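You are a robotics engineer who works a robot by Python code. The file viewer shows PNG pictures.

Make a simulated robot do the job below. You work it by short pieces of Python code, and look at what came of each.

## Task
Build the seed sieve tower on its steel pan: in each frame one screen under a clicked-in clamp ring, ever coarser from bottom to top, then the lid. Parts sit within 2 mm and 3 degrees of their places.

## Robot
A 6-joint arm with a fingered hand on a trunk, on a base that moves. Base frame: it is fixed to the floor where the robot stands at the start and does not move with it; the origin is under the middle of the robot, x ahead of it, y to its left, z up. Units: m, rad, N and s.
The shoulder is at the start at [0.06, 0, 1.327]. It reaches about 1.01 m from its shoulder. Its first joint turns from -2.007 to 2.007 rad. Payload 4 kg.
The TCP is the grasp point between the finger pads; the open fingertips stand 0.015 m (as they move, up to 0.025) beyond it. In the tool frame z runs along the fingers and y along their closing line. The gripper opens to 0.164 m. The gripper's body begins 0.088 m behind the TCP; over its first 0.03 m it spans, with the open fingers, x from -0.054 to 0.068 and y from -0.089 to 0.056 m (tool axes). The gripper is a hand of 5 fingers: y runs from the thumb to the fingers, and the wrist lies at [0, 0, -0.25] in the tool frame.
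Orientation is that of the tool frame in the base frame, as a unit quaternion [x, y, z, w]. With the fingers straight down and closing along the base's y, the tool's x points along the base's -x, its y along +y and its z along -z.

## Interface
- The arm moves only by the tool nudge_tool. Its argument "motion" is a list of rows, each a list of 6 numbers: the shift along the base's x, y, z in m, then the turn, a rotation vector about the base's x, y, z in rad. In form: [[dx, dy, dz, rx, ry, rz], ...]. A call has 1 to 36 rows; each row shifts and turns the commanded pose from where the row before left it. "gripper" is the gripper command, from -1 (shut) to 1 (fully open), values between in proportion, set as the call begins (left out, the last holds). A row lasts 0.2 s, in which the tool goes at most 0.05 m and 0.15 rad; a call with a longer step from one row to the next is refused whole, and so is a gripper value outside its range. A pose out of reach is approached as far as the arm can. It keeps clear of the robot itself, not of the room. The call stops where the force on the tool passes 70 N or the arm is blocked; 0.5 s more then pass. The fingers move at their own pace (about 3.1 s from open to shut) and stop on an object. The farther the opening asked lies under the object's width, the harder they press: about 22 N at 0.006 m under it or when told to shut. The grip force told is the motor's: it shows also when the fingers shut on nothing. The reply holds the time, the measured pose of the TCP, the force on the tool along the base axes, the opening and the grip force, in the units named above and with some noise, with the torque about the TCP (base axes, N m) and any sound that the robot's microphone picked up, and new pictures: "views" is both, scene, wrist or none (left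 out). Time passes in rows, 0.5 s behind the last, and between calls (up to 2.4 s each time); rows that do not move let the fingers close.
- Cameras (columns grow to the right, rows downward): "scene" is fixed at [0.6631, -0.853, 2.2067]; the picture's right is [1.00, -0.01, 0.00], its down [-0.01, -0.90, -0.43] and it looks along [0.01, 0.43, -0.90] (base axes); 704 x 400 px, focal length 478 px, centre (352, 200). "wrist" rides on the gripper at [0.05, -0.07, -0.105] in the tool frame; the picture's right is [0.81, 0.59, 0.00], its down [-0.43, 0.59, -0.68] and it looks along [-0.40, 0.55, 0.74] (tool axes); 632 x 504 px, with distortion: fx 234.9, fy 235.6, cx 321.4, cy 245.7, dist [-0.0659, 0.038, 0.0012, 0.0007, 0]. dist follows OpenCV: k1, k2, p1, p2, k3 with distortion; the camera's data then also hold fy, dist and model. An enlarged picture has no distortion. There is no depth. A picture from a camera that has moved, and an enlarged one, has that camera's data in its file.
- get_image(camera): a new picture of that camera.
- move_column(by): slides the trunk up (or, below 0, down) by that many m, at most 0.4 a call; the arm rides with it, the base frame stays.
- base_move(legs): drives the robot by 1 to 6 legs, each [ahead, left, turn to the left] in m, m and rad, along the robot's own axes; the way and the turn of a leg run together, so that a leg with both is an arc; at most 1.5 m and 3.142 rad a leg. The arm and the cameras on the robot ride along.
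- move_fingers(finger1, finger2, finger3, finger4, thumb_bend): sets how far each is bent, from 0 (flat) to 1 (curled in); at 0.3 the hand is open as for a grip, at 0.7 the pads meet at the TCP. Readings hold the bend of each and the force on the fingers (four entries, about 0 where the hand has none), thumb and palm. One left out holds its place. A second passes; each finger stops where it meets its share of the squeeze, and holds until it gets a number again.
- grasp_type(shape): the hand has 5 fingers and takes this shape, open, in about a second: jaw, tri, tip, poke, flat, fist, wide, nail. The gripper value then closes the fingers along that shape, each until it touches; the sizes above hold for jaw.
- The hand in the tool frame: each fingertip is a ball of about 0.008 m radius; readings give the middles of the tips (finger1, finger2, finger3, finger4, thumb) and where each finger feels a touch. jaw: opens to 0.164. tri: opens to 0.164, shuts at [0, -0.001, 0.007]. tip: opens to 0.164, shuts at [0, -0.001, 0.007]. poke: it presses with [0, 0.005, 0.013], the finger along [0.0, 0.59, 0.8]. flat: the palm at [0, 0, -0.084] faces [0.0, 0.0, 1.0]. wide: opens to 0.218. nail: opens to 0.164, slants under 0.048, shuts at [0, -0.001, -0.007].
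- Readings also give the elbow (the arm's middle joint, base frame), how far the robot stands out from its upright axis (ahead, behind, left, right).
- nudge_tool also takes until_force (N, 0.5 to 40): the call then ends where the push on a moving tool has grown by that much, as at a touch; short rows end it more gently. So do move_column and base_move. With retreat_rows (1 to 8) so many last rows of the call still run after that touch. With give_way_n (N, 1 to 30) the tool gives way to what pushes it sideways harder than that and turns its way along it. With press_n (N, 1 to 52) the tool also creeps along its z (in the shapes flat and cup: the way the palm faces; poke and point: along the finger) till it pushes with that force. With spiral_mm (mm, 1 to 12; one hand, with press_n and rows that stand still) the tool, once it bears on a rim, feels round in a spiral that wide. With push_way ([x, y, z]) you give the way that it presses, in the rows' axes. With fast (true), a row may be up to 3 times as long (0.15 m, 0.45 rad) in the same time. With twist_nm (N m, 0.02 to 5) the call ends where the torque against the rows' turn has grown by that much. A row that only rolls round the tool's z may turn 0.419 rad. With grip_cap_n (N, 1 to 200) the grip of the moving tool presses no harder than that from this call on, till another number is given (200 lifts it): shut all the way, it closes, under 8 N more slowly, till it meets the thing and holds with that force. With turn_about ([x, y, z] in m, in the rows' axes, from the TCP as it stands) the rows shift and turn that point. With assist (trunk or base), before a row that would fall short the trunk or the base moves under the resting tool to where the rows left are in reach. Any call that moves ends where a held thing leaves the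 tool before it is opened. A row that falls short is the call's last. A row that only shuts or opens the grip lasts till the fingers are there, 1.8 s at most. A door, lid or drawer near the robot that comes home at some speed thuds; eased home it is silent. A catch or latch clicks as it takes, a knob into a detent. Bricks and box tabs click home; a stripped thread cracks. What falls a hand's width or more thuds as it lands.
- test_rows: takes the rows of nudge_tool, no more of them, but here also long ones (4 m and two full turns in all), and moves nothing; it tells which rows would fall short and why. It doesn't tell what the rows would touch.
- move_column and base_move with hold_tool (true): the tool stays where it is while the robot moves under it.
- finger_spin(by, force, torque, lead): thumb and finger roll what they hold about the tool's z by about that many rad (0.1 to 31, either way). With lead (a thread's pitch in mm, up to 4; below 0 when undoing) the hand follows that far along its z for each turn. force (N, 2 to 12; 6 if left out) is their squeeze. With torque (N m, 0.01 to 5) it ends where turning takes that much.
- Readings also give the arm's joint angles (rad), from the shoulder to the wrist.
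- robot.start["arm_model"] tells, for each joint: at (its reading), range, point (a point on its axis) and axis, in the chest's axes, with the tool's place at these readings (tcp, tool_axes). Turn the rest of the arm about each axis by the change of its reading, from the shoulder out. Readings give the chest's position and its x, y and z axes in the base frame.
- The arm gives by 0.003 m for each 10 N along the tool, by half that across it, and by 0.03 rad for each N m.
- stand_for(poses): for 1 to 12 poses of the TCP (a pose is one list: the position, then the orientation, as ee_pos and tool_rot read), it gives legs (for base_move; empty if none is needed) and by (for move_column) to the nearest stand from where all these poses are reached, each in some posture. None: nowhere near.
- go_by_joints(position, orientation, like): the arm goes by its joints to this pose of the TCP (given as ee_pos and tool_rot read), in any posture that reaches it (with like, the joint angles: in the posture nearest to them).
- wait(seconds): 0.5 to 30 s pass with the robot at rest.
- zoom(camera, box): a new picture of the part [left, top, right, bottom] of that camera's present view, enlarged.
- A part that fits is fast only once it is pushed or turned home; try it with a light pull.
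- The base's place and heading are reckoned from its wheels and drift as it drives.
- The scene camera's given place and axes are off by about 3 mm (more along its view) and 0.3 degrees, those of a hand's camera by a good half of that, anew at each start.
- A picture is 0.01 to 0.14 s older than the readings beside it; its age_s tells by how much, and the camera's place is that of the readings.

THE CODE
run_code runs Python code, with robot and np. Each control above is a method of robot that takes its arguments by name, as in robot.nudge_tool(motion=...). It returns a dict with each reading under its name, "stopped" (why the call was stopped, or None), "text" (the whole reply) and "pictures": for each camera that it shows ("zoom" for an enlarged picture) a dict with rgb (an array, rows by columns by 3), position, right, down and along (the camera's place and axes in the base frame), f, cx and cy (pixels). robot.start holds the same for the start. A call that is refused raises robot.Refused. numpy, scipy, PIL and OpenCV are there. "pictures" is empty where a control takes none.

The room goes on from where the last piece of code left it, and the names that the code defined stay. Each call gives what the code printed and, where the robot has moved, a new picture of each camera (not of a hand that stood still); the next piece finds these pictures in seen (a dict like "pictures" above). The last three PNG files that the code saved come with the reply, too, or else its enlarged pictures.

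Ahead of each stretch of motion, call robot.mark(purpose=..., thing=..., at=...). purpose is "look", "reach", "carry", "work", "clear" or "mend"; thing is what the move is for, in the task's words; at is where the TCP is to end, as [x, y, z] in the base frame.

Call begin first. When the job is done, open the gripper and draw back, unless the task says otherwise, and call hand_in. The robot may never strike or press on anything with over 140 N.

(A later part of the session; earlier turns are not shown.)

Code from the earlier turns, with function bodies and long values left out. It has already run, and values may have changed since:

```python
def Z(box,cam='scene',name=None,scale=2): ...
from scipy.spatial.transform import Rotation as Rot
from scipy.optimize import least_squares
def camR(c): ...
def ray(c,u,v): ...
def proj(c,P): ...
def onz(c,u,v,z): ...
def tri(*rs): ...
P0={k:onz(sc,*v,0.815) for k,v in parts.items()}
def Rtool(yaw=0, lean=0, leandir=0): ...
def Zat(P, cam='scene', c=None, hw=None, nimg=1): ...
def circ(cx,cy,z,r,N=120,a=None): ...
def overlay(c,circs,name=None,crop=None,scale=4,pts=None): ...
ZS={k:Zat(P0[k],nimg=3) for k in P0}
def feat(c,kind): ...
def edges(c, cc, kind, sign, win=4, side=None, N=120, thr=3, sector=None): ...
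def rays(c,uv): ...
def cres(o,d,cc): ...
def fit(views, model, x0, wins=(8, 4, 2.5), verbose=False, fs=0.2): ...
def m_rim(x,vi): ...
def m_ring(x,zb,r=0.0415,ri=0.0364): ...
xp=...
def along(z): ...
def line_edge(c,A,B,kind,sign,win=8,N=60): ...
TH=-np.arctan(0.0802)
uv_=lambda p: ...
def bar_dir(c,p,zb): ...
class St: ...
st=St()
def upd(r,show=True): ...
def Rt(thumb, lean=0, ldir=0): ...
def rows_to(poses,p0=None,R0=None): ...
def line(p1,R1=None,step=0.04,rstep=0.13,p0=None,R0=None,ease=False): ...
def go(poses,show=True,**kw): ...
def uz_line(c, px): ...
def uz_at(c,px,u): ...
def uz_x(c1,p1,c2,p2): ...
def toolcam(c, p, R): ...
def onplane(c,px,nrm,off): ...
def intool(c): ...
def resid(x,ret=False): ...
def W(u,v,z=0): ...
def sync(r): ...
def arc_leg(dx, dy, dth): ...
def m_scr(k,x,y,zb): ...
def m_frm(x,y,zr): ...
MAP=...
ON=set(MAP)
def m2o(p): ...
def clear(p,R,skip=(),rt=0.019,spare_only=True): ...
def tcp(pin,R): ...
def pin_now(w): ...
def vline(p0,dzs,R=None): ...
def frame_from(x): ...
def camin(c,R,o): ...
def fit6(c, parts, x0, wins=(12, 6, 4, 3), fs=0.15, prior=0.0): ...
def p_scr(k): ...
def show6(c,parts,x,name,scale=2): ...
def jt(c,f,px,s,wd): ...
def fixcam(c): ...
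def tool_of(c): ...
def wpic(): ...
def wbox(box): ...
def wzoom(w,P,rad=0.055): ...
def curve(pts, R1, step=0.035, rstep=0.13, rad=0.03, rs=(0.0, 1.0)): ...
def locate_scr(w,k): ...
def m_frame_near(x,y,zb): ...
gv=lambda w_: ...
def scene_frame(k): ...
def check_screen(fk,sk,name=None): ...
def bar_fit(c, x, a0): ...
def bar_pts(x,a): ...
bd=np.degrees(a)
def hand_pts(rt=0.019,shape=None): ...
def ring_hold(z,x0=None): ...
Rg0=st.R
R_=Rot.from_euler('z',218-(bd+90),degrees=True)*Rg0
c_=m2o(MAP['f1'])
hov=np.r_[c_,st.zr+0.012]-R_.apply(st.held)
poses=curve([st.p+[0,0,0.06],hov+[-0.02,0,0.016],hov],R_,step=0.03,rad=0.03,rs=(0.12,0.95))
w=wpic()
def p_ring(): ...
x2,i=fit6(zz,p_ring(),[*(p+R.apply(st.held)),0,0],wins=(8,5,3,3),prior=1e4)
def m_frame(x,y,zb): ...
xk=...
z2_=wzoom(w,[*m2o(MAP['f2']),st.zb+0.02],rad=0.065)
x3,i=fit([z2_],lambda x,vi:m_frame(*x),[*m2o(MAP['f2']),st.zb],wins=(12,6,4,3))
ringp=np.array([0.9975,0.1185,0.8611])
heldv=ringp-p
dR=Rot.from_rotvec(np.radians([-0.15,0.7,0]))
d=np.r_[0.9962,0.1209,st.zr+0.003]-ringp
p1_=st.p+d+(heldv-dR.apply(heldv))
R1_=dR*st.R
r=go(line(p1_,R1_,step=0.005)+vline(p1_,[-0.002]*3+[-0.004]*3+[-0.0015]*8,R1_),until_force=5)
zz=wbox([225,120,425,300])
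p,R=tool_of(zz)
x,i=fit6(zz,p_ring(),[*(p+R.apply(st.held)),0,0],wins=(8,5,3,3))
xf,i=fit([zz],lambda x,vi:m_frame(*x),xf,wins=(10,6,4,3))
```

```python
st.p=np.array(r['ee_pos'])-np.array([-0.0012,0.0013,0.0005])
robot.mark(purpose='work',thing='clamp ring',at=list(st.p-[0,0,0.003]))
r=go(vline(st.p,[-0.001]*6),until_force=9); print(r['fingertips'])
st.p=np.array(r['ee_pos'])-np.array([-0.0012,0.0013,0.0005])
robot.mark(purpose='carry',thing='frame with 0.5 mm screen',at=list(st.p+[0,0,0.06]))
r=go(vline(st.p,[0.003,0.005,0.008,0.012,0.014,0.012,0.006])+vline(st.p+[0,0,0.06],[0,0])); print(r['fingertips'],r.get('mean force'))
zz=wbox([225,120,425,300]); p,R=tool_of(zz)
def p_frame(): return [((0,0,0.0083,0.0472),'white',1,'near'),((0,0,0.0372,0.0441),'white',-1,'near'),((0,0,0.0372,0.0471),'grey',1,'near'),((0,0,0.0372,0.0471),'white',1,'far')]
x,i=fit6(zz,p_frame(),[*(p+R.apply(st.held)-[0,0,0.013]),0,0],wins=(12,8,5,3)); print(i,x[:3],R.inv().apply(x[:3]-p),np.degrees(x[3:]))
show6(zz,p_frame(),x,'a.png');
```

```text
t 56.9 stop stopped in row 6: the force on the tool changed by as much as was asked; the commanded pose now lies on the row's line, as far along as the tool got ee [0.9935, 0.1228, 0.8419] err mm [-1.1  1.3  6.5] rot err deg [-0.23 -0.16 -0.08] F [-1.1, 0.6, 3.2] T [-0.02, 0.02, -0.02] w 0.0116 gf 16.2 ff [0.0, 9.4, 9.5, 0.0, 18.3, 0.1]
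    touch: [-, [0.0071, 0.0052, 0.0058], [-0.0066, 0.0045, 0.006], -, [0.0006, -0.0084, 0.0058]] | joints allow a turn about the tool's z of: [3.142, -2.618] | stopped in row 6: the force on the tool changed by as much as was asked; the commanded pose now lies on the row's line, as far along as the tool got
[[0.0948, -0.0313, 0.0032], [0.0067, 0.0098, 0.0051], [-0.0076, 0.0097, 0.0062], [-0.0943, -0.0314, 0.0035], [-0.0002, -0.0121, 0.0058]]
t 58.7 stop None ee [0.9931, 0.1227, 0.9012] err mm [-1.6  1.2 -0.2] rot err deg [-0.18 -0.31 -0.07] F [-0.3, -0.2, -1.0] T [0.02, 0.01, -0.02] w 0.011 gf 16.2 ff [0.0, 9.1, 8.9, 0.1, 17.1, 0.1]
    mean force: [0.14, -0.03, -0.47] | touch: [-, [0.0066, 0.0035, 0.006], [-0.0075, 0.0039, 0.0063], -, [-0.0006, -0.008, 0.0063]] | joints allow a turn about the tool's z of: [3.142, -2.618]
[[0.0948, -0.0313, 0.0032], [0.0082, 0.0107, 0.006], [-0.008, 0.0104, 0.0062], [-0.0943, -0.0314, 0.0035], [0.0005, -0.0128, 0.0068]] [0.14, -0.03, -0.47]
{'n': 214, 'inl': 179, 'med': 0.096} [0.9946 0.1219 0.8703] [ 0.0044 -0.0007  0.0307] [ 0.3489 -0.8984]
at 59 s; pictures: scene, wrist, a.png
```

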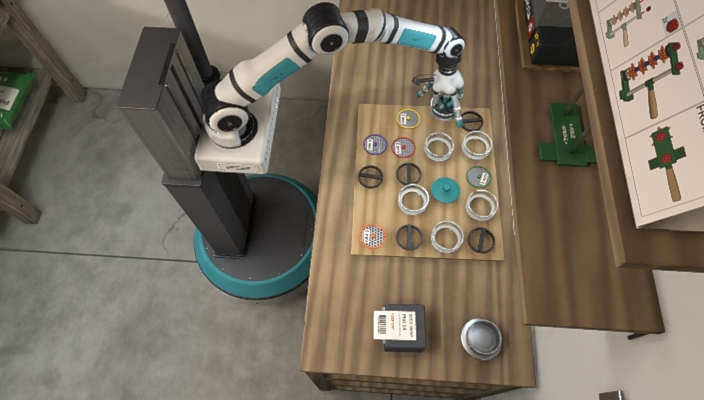

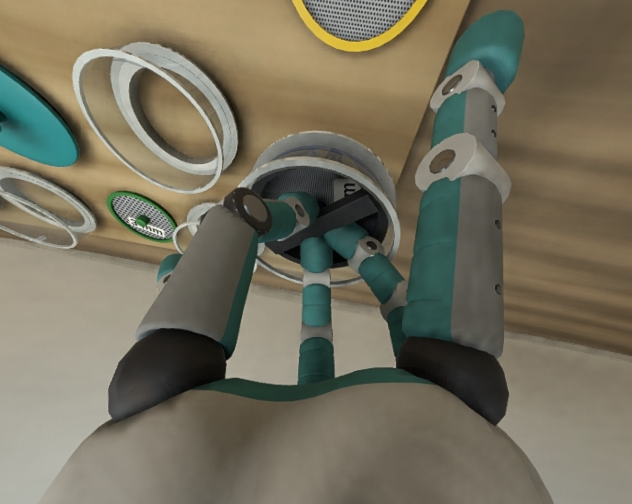

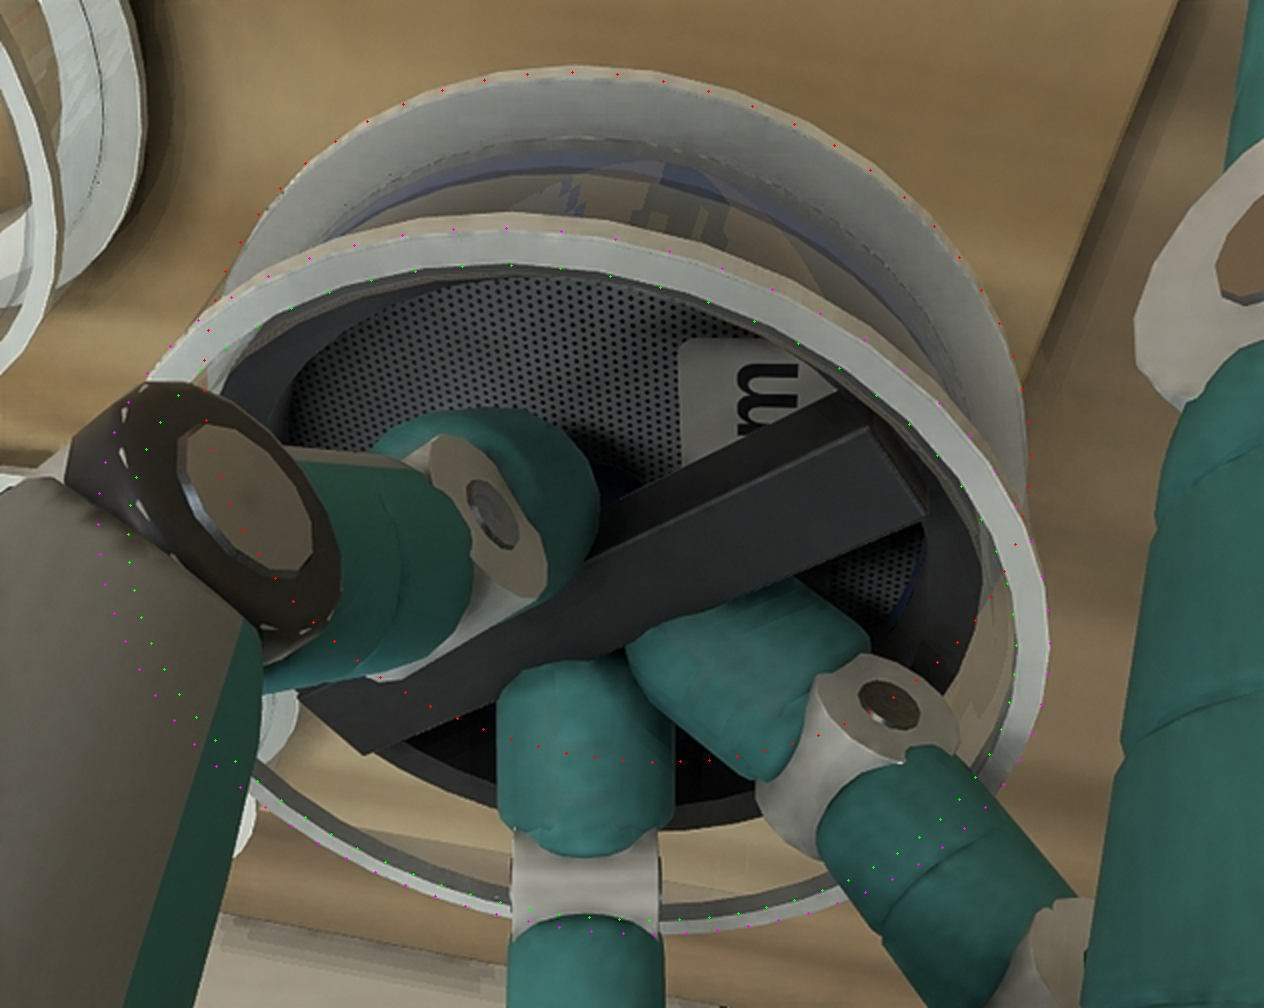

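```python
ON.discard('f1'); st.parts=p_frame(); st.held=R.inv().apply(x[:3]-p); st.heldR=R.inv()*Rot.from_rotvec([x[3],x[4],0])
def o2m(p):
    a=-st.T[2]; Rm=np.array([[np.cos(a),-np.sin(a)],[np.sin(a),np.cos(a)]]); return Rm@(np.array(p[:2])-st.T0-st.T[:2])+st.T0
def base_state(r):
    b=np.array(r['robot x, y, heading']); ax=np.array(r['chest axes']); h=np.arctan2(ax[1][0],ax[0][0]) if abs(ax[1][0]-np.sin(b[2]))<abs(ax[0][1]-np.sin(b[2])) else np.arctan2(ax[0][1],ax[0][0])
    return o2m(b[:2]),h-st.T[2]
bm,hm=base_state(r); print('base uv',uv_(bm),'heading vs bench',hm-TH)
def leg_to(u,v):
    bm,hm=base_state(st.r); d=W(u,v)[:2]-bm
    return [float(d@[np.cos(hm),np.sin(hm)]),float(d@[-np.sin(hm),np.cos(hm)]),0.0]
leg=leg_to(-0.313,-0.36); print(leg)
robot.mark(purpose='carry',thing='frame with 0.5 mm screen',at=[*m2o(MAP['pan']),0.865])
def base_go(leg):
    R0=Rot.from_quat(st.r['tool_rot']); e=np.array(st.r['ee_pos'])-st.p; h0=st.r['robot x, y, heading'][2]
    r=robot.base_move(legs=[leg]); st.p=np.array(r['ee_pos'])-e; st.R=Rot.from_euler('z',r['robot x, y, heading'][2]-h0)*st.R
    upd(r); print(r['robot x, y, heading'],r['chest position'],r['chest axes'][0]); return r
r=base_go(leg)
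```

```text
base uv [-0.3124 -0.0697] heading vs bench 0.002514490379020115
[-0.0013635052639587185, -0.2903399973857315, 0.0]
t 69.3 stop None ee [0.9681, -0.1777, 0.9019] err mm [-1.6  1.2 -0.2] rot err deg [-0.02 -0.26 -0.05] F [0.2, 0.2, -0.7] T [0.03, 0.0, 0.0] w 0.0109 gf 16.2 ff [0.0, 8.6, 8.9, 0.1, 17.1, 0.0]
    touch: [-, [0.0061, 0.0048, 0.006], [-0.0079, 0.005, 0.0063], -, [0.0004, -0.007, 0.0063]]
[0.2352, -0.3327, -0.093] [0.2416, -0.3317, 1.127] [0.9959, -0.0909, -0.0022]
at 69 s; pictures: scene, wrist
```

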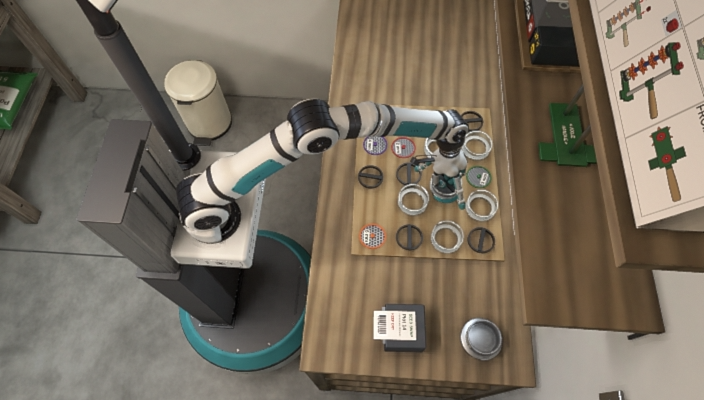

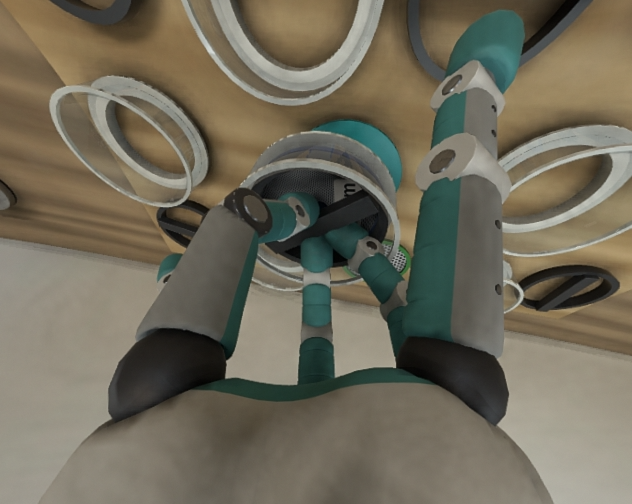

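```python
def locate(w,k,wins=(24,12,6,3)):
    c0=[*m2o(MAP[k]),st.zb]
    if k[0]=='f':
        z=wzoom(w,[c0[0],c0[1],st.zb+0.02],rad=0.068); x,i=fit([z],lambda x,vi:m_frame(*x),c0,wins=wins)
    elif k[0]=='s':
        z=wzoom(w,c0); x,i=fit([z],lambda x,vi:m_scr(k,*x),c0,wins=wins)
    elif k[0]=='r':
        z=wzoom(w,[c0[0],c0[1],st.zb+0.005],rad=0.055); x,i=fit([z],lambda x,vi:[((x[0],x[1],x[2]+m[0][2],m[0][3]),*m[1:]) for m in p_ring()],c0,wins=wins)
    return x,i,z
def register(obs,rot=True):
    def res(t):
        old=st.T.copy(); st.T=np.array([t[0],t[1],t[2] if rot else old[2]]); o=np.concatenate([m2o(MAP[k])-v[:2] for k,v in obs.items()]); st.T=old; return np.r_[o*1000,(t[2]-old[2])*20]
    s=least_squares(res,st.T,x_scale=1e-3); st.T=s.x; print('T',st.T,'res',np.round(s.fun[:-1],2))
w=wpic(); obs={}
for k in ['f6','f2','f4','r2']:
    x,i,z=locate(w,k); print(k,x,i,(x[:2]-m2o(MAP[k]))*1000); obs[k]=x
    if k=='f2': overlay(z,[m[0] for m in m_frame(*x)],'a.png',scale=1)
    if k=='f6': overlay(z,[m[0] for m in m_frame(*x)],'b.png',scale=1)
```

```text
f6 [ 0.964  -0.3317  0.8126] {'n': 206, 'inl': 203, 'med': 0.065} [-0.7732 -5.6845]
f2 [ 0.9736 -0.0085  0.8111] {'n': 116, 'inl': 112, 'med': 0.053} [ 0.4374 -5.4046]
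f4 [ 0.8712 -0.2026  0.8122] {'n': 66, 'inl': 66, 'med': 0.03} [-0.1868 -5.5536]
r2 [1.1    0.1014 0.8114] {'n': 150, 'inl': 132, 'med': 0.054} [-0.2277 -6.8118]
at 70 s; pictures: b.png, a.png
```

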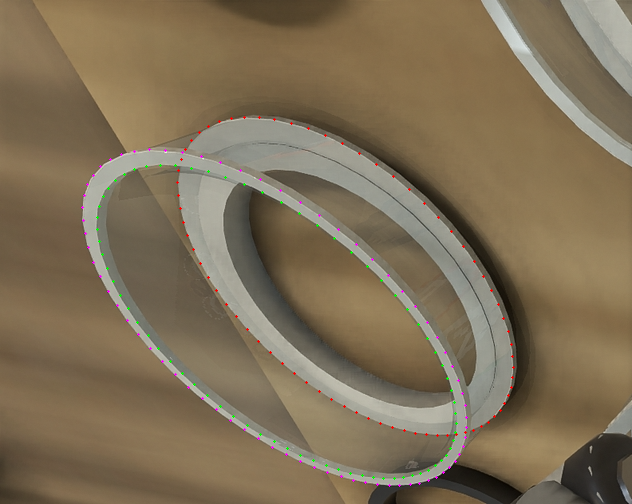

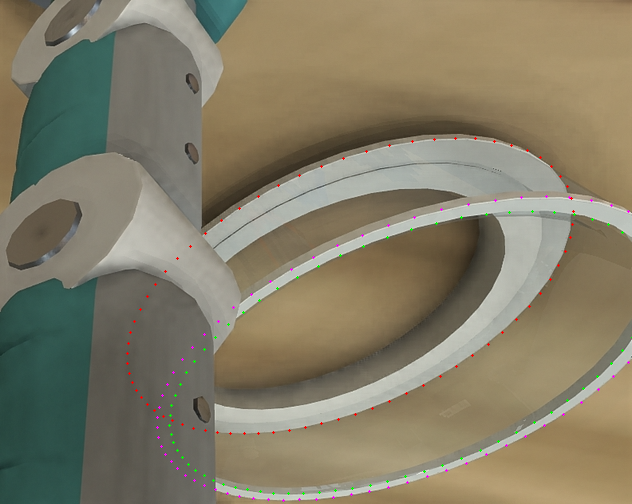

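```python
register(obs); st.zb=0.8116; st.zr=st.zb+0.0372
def shoulder():
    ax=np.array(st.r['chest axes']); return np.array(st.r['chest position'])+0.0595*np.array([ax[0][0],ax[0][1],0])
def wdist(p,R): 
    return float(np.linalg.norm(p+R.apply([0,0,-0.25])-shoulder()))
def az(v): return float(np.degrees(np.arctan2(v[1],v[0])))
def lean_of(R):
    z=R.apply([0,0,1]); return float(np.degrees(np.arccos(-z[2]))),az(z)
print(uv_(base_state(st.r)[0]),lean_of(st.R))
pc=m2o(MAP['pan']); st.ztop=0.8395
rad=az(np.r_[pc,0]-shoulder()); print(pc,rad)
def level_to(ldir):
    # tool orientation with the held part level and the lean toward ldir
    R0=st.heldR.inv(); return Rot.from_euler('z',ldir-lean_of(R0)[1],degrees=True)*R0
R_=level_to(rad); print(lean_of(R_))
hov=np.r_[pc,st.ztop+0.012]-R_.apply(st.held); print(hov,wdist(hov,R_),wdist(hov-[0,0,0.018],R_))
poses=curve([np.r_[hov[:2]+[-0.012,0.05],st.p[2]],hov],R_,step=0.04)
print(len(poses),[round(wdist(*a),3) for a in poses]); print(robot.test_rows(motion=rows_to(poses))['text'])
```

```text
T [ 0.0042 -0.0027 -0.0134] res [ 0.05 -0.15 -0.38 -0.45 -0.22 -0.05  0.55  0.65]
[-0.3146 -0.3631] (9.730084829704795, -54.05694674174034)
[ 1.0333 -0.6332] -22.010298419580547
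(9.820567974331473, -22.010298419580547)
[ 1.0328 -0.6316  0.8825] 0.7463517282343356 0.7465242171169322
15 [0.669, 0.665, 0.661, 0.659, 0.658, 0.659, 0.663, 0.669, 0.678, 0.689, 0.7, 0.713, 0.726, 0.737, 0.746]
every row is in reach
fingertips at the last pose, as now bent (base frame): [[0.933, -0.637, 0.863], [1.026, -0.618, 0.875], [1.042, -0.622, 0.878], [1.113, -0.683, 0.896], [1.029, -0.642, 0.877]]
at 70 s; pictures: scene, wrist
```

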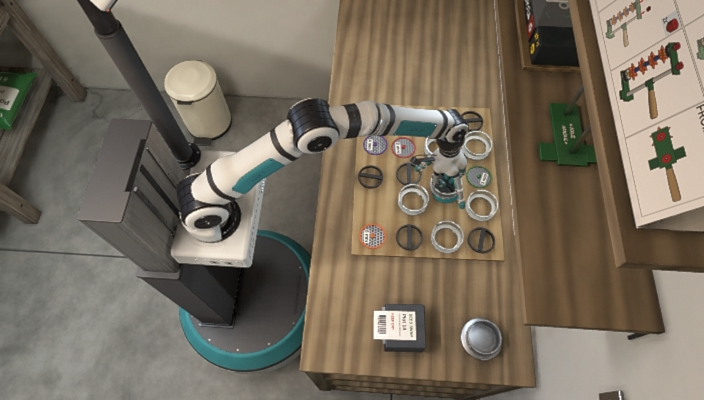

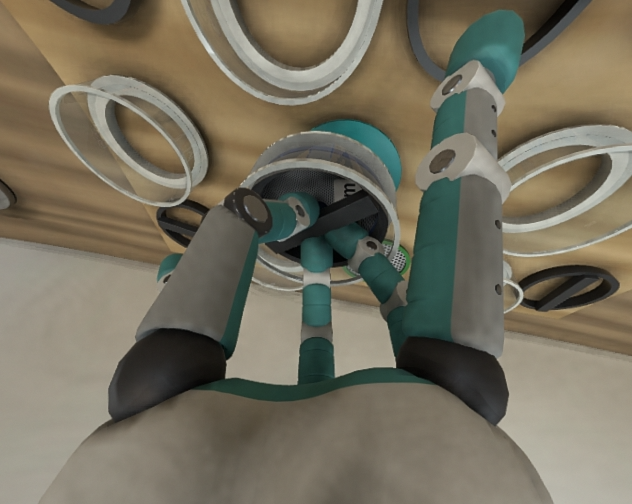

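```python
robot.mark(purpose='carry',thing='frame with 0.5 mm screen',at=list(hov-[0,0,0.018]))
r=go(poses); print(r['joint angles'],r['chest position'])
w=wpic(); zz=wbox([215,80,435,290]); p,R=tool_of(zz)
def held_fit(zz,parts=None,wins=(10,6,4,3)):
    p,R=tool_of(zz); Rp=R*st.heldR; nz=Rp.apply([0,0,1])
    x,i=fit6(zz,parts or st.parts,[*(p+R.apply(st.held)),-nz[1],nz[0]],wins=wins)
    print('held',x[:3],'tilt',np.round(np.degrees(x[3:]),2),'in tool',R.inv().apply(x[:3]-p),i); return x
xh=held_fit(zz)
overlay(zz,[(*pc,st.ztop,0.047),(*pc,st.ztop,0.0438),(*pc,st.ztop-0.027,0.047),(*pc,st.ztop-0.032,0.06)],'a.png',scale=2);
```

```text
t 73.7 stop None ee [1.0307, -0.6302, 0.8829] err mm [-2.1  1.4  0.4] rot err deg [ 0.   -0.16 -0.27] F [-0.4, -0.6, -1.4] T [0.0, -0.02, 0.0] w 0.0109 gf 16.2 ff [0.0, 8.5, 9.0, 0.0, 16.9, 0.0]
    touch: [-, [0.0066, 0.0055, 0.0063], [-0.0071, 0.0049, 0.0058], -, [0.0, -0.0072, 0.0064]] | joints allow a turn about the tool's z of: [4.712, -1.222]
[0.29, 1.223, 0.0, 0.641, 0.002, 1.103, -1.698] [0.242, -0.3322, 1.127]
held [ 1.0317 -0.6317  0.8506] tilt [-0.99  0.45] in tool [ 0.0045 -0.001   0.0307] {'n': 168, 'inl': 121, 'med': 0.113}
at 74 s; pictures: scene, wrist, a.png
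```

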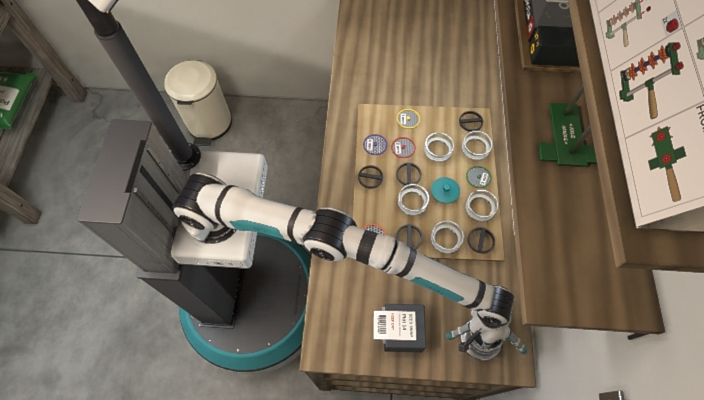

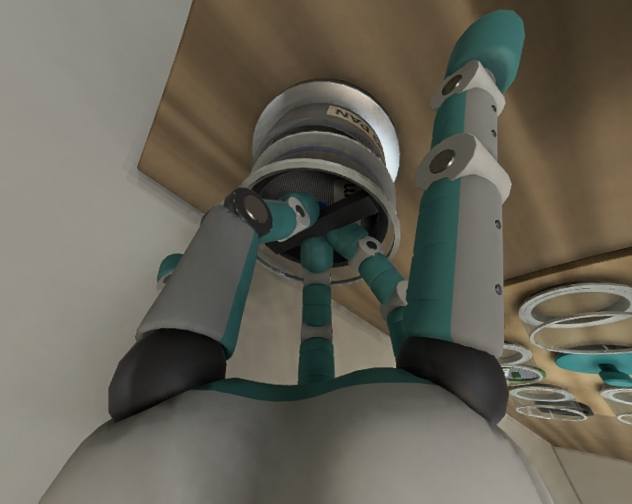

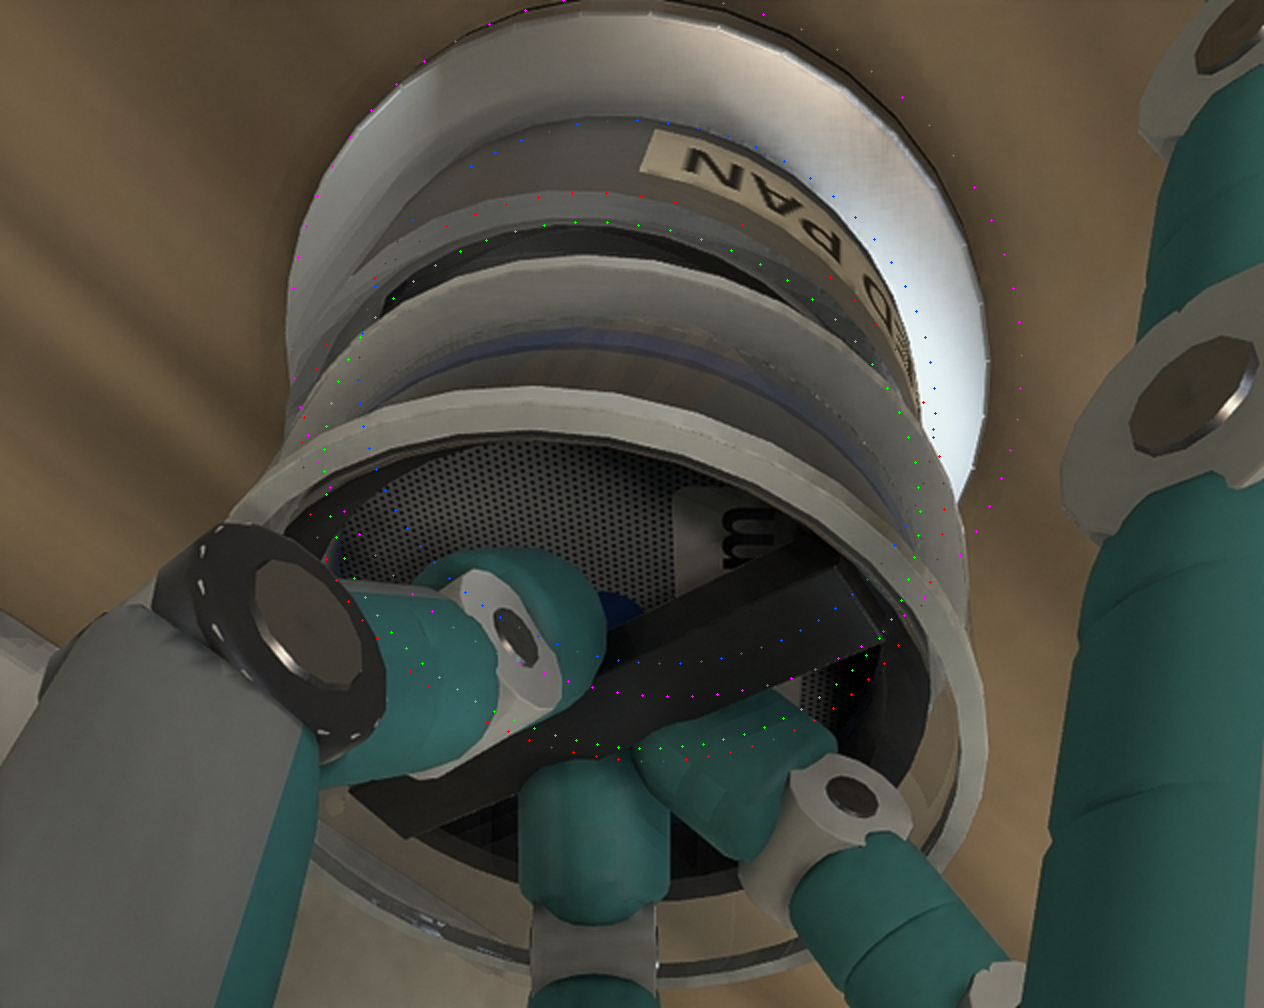

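```python
c=ZS['pan']
y1,i=fit([c],lambda y,vi:[((*xp[:2],y[0],y[1]),'grey',1,'far')],[0.812,0.059],wins=(6,3,2)); print('flange far',y1,i)
y2,i=fit([c],lambda y,vi:[((*xp[:2],y[0],y[1]),'grey',1,'near')],[0.805,0.059],wins=(6,3,2)); print('flange near',y2,i)
y3,i=fit([c],lambda y,vi:[((*xp[:2],y[0],0.047),'lum',-1,'near')],[0.818],wins=(5,3,2)); print('wall foot',y3,i)
y4,i=fit([c],lambda y,vi:[((*xp[:2],y[0],y[1]),'lum',1,'near')],[0.811,0.059],wins=(4,3,2)); print('flange top near',y4,i)
overlay(c,[(*xp[:2],*y1),(*xp[:2],*y2),(*xp[:2],y3[0],0.047),(*xp[:2],0.843,0.047)],'a.png',crop=(P0['pan'],135),scale=4)
zp=wbox([240,65,415,205])
def m_pan(x,y,z): return [((x,y,z+y4[0]-0.843,y4[1]),'lum',1,'near'),((x,y,z+y3[0]-0.843,0.047),'lum',-1,'near'),((x,y,z+y1[0]-0.843,y1[1]),'grey',1,'far')]
x0=np.r_[pc-0.003*np.array(zp['right'])[:2],st.ztop]
xpn,i=fit([zp],lambda x,vi:m_pan(*x),x0,wins=(10,6,4,3)); print(xpn,i,pc)
overlay(zp,[m[0] for m in m_pan(*xpn)]+[(*xpn,0.047),(*xpn,0.0438)],'b.png',scale=2);
```

```text
flange far [0.8124 0.0577] {'n': 62, 'inl': 45, 'med': 0.252}
flange near [0.808  0.0578] {'n': 51, 'inl': 38, 'med': 0.106}
wall foot [0.8159] {'n': 52, 'inl': 51, 'med': 0.054}
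flange top near [0.8121 0.058 ] {'n': 51, 'inl': 45, 'med': 0.091}
[ 1.0348 -0.6356  0.8392] {'n': 81, 'inl': 80, 'med': 0.076} [ 1.0333 -0.6332]
at 74 s; pictures: a.png, b.png
```

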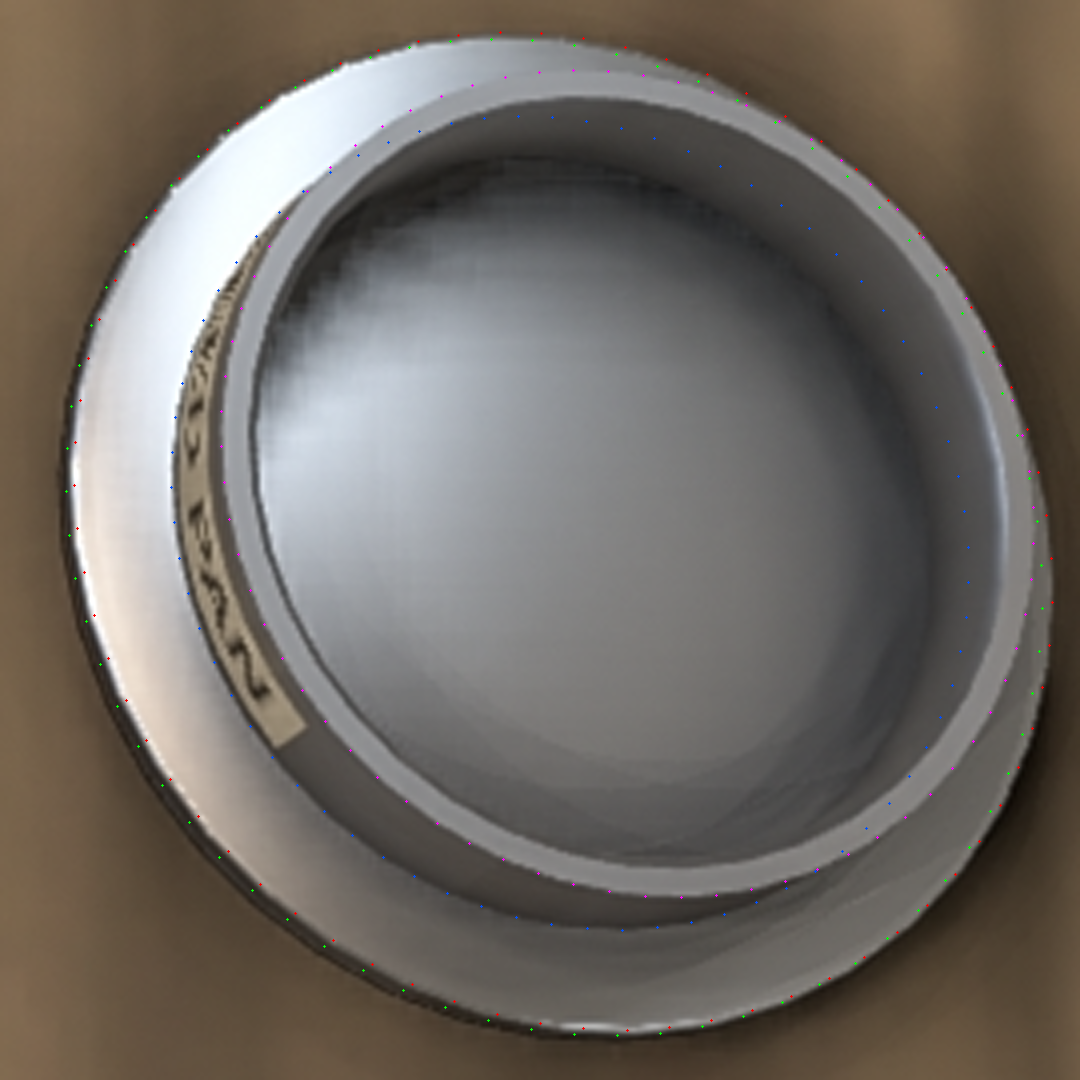

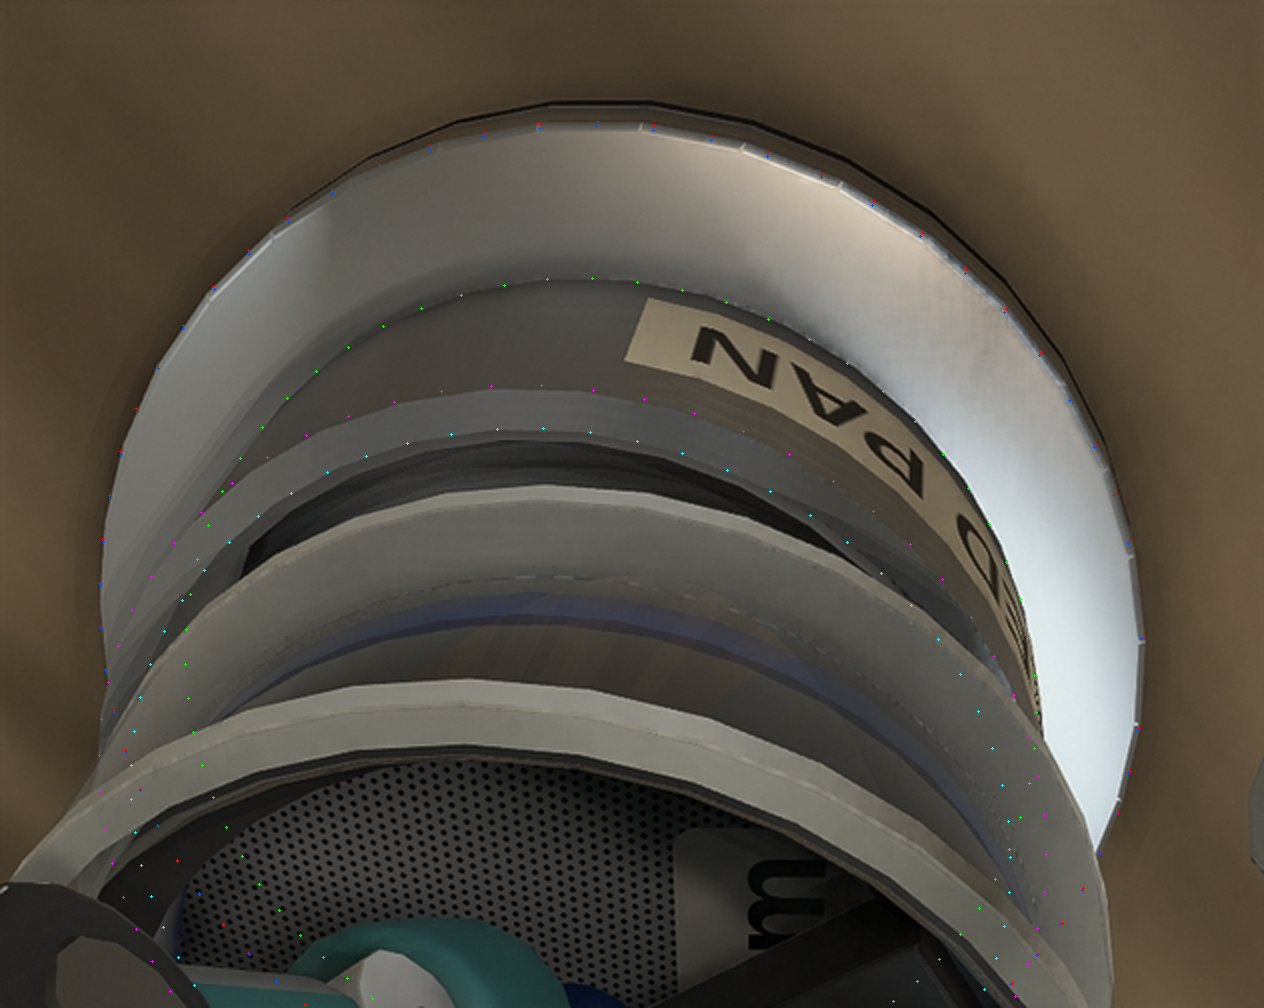

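```python
def p_rim(): return [((0,0,0.0372,0.0441),'white',-1,'near'),((0,0,0.0372,0.0471),'white',1,'far'),((0,0,0.0372,0.0441),'white',-1,'far')][:2]+[((0,0,0.0063,0.0472),'white',1,'near')]
zz=wbox([225,120,425,300]); p,R=tool_of(zz); Rp=R*st.heldR; nz=Rp.apply([0,0,1]); xpred=np.r_[p+R.apply(st.held),-nz[1],nz[0]]; print(xpred[:3],np.degrees(xpred[3:]))
show6(zz,p_frame(),xpred,'a.png')
x=held_fit(zz,p_rim()); x=held_fit(zz,p_rim()[:2])
```

```text
[ 1.032  -0.6314  0.8506] [ 0.0356 -0.0432]
held [ 1.0324 -0.6312  0.85  ] tilt [-0.68  0.08] in tool [ 0.0042 -0.0003  0.0313] {'n': 151, 'inl': 145, 'med': 0.04}
held [ 1.0322 -0.6314  0.8501] tilt [-0.79  0.16] in tool [ 0.0042 -0.0005  0.0312] {'n': 104, 'inl': 101, 'med': 0.038}
at 74 s; pictures: a.png
```

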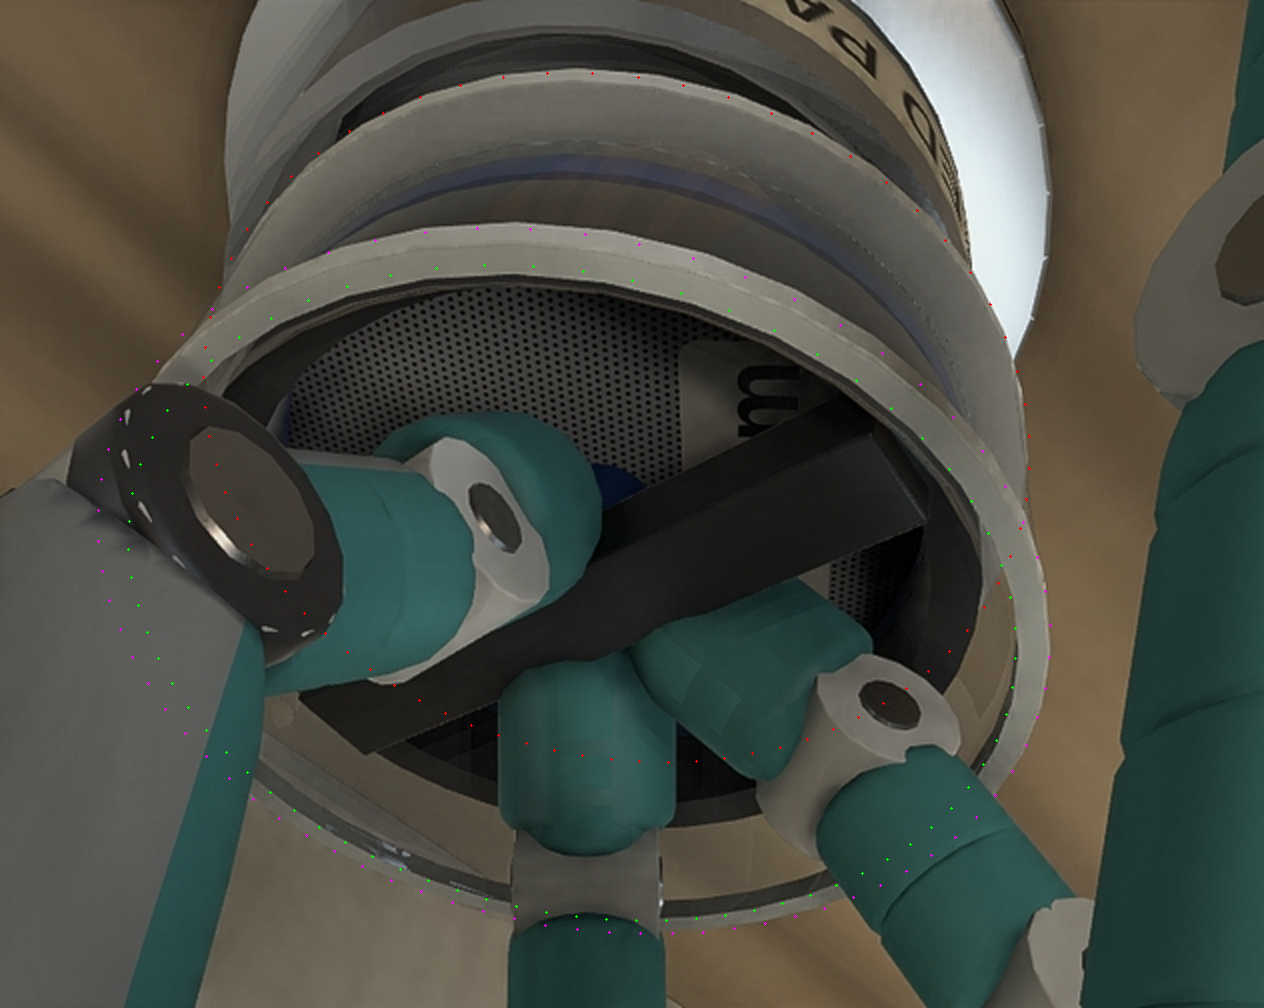

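```python
def align(xh,target,p):
    # commanded pose that puts the held part's origin on target, level
    dR=Rot.from_rotvec([-xh[3],-xh[4],0]); hv=xh[:3]-p
    return st.p+(np.array(target)-xh[:3])+(hv-dR.apply(hv)),dR*st.R
xh=np.r_[1.0323,-0.6313,0.8501,np.radians([-0.7,0.1])]
p1_,R1_=align(xh,[xpn[0],xpn[1],xpn[2]+0.003],p); print(p1_-st.p,wdist(p1_,R1_))
TOWER=np.array(xpn[:2]); st.ztop=xpn[2]
robot.mark(purpose='carry',thing='frame with 0.5 mm screen',at=list(p1_-[0,0,0.009]))
r=go(line(p1_,R1_,step=0.004)+vline(p1_,[-0.0015]*12,R1_),until_force=10); print(r['joint angles'])
zz=wbox([225,90,425,300]); p,R=tool_of(zz)
xh=held_fit(zz,p_rim())
xq,i=fit([zz],lambda x,vi:m_pan(*x),xpn,wins=(10,6,4,3)); print(xq,i,'frame rel pan mm',(xh[:3]-xq)*1000)
show6(zz,p_rim(),xh,'a.png');
```

```text
[ 0.0025 -0.0047 -0.0079] 0.7506088235644123
t 77.1 stop stopped in row 14: the force on the tool changed by as much as was asked; the commanded pose now lies on the row's line, as far along as the tool got ee [1.034, -0.6353, 0.8662] err mm [-1.3  1.   9.6] rot err deg [ 0.08 -0.27 -0.2 ] F [-0.4, 0.5, 3.2] T [0.01, 0.04, 0.03] w 0.0111 gf 15.7 ff [0.0, 9.1, 9.9, 0.0, 18.5, 0.1]
    touch: [-, [0.0069, 0.0051, 0.0058], [-0.007, 0.0052, 0.006], -, [-0.0014, -0.0072, 0.0054]] | joints allow a turn about the tool's z of: [4.712, -1.222] | stopped in row 14: the force on the tool changed by as much as was asked; the commanded pose now lies on the row's line, as far along as the tool got
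[0.297, 1.285, 0.0, 0.567, 0.016, 1.117, -1.71]
held [ 1.0344 -0.6349  0.8352] tilt [-0.06 -0.29] in tool [ 0.0043 -0.0003  0.0308] {'n': 157, 'inl': 140, 'med': 0.042}
[ 1.0339 -0.6349  0.8397] {'n': 92, 'inl': 82, 'med': 0.082} frame rel pan mm [ 0.5191 -0.0818 -4.4458]
at 77 s; pictures: scene, wrist, a.png
```

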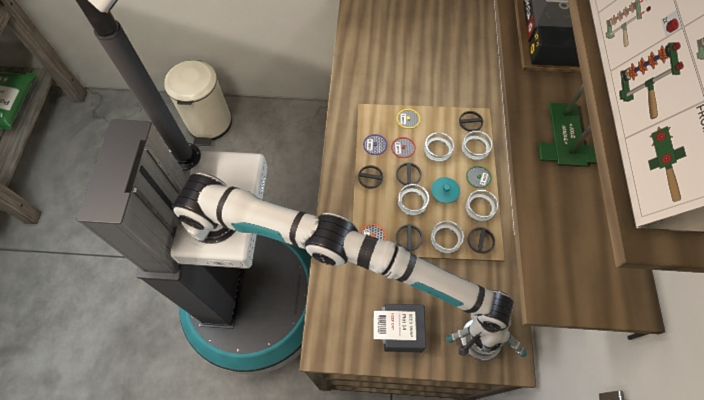

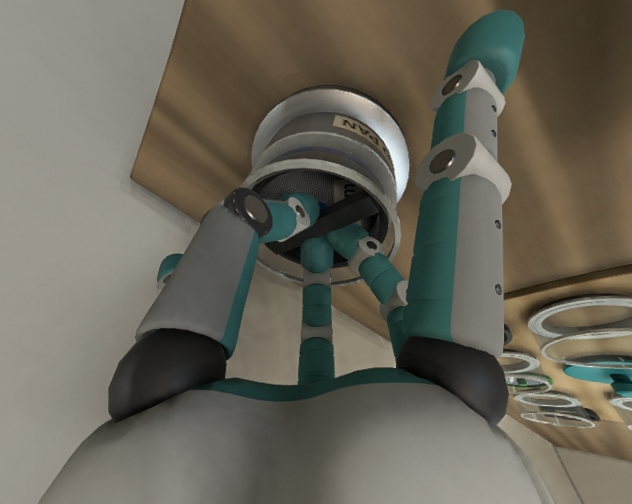

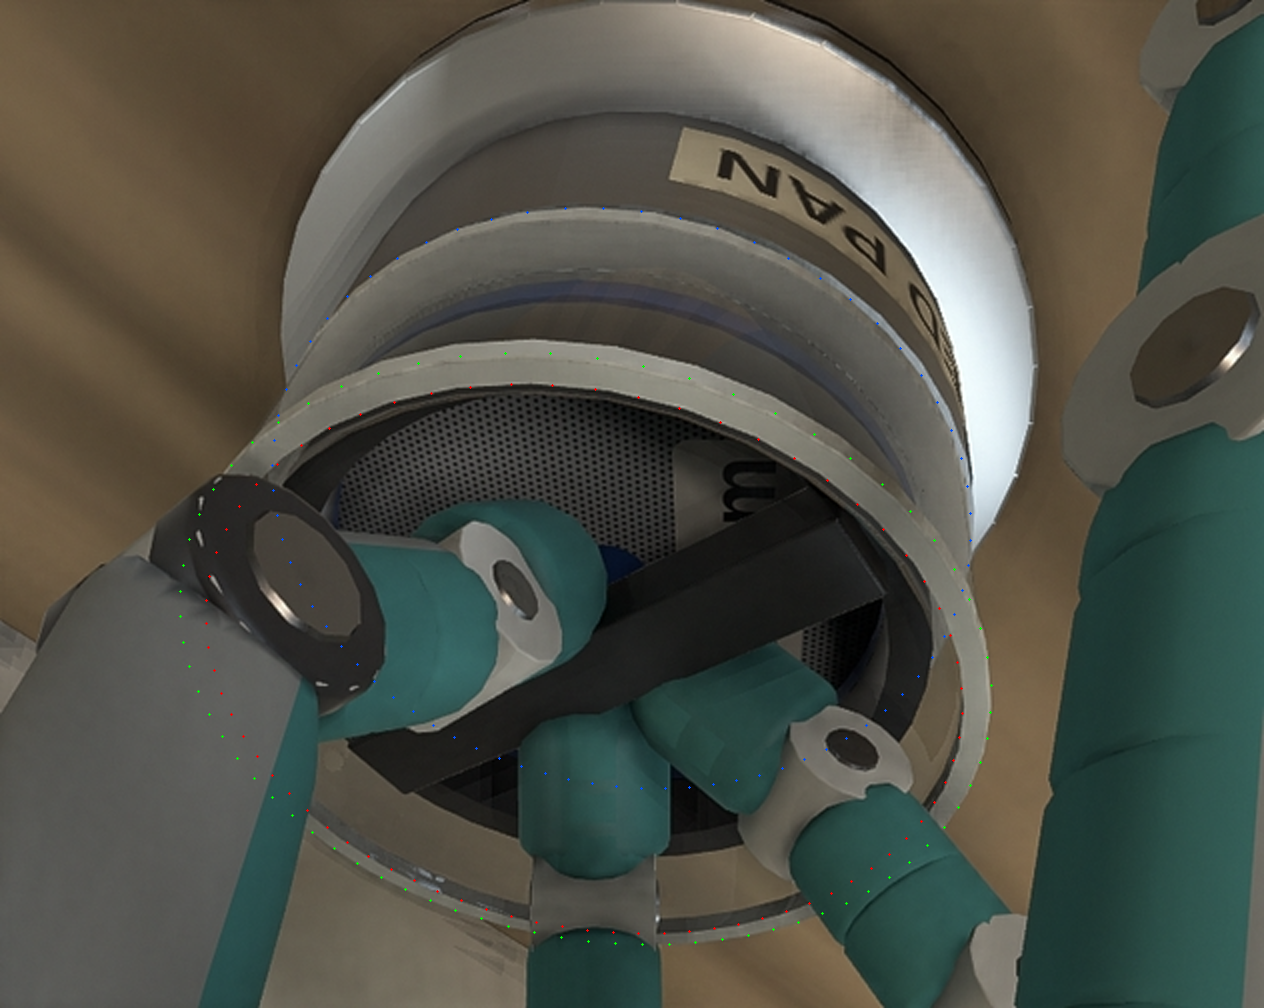

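```python
zj=wbox([270,105,376,190]); overlay(zj,[(*xq,0.047),(*xq,0.0438)],'a.png',scale=2)
zj2=wbox([345,130,425,230]); overlay(zj2,[],'b.png',scale=2)
zsj=Zat(np.r_[MAP['pan'],0.85]); overlay(zsj,[],'c.png',scale=2);
```

```text
at 77 s; pictures: a.png, b.png, c.png
```

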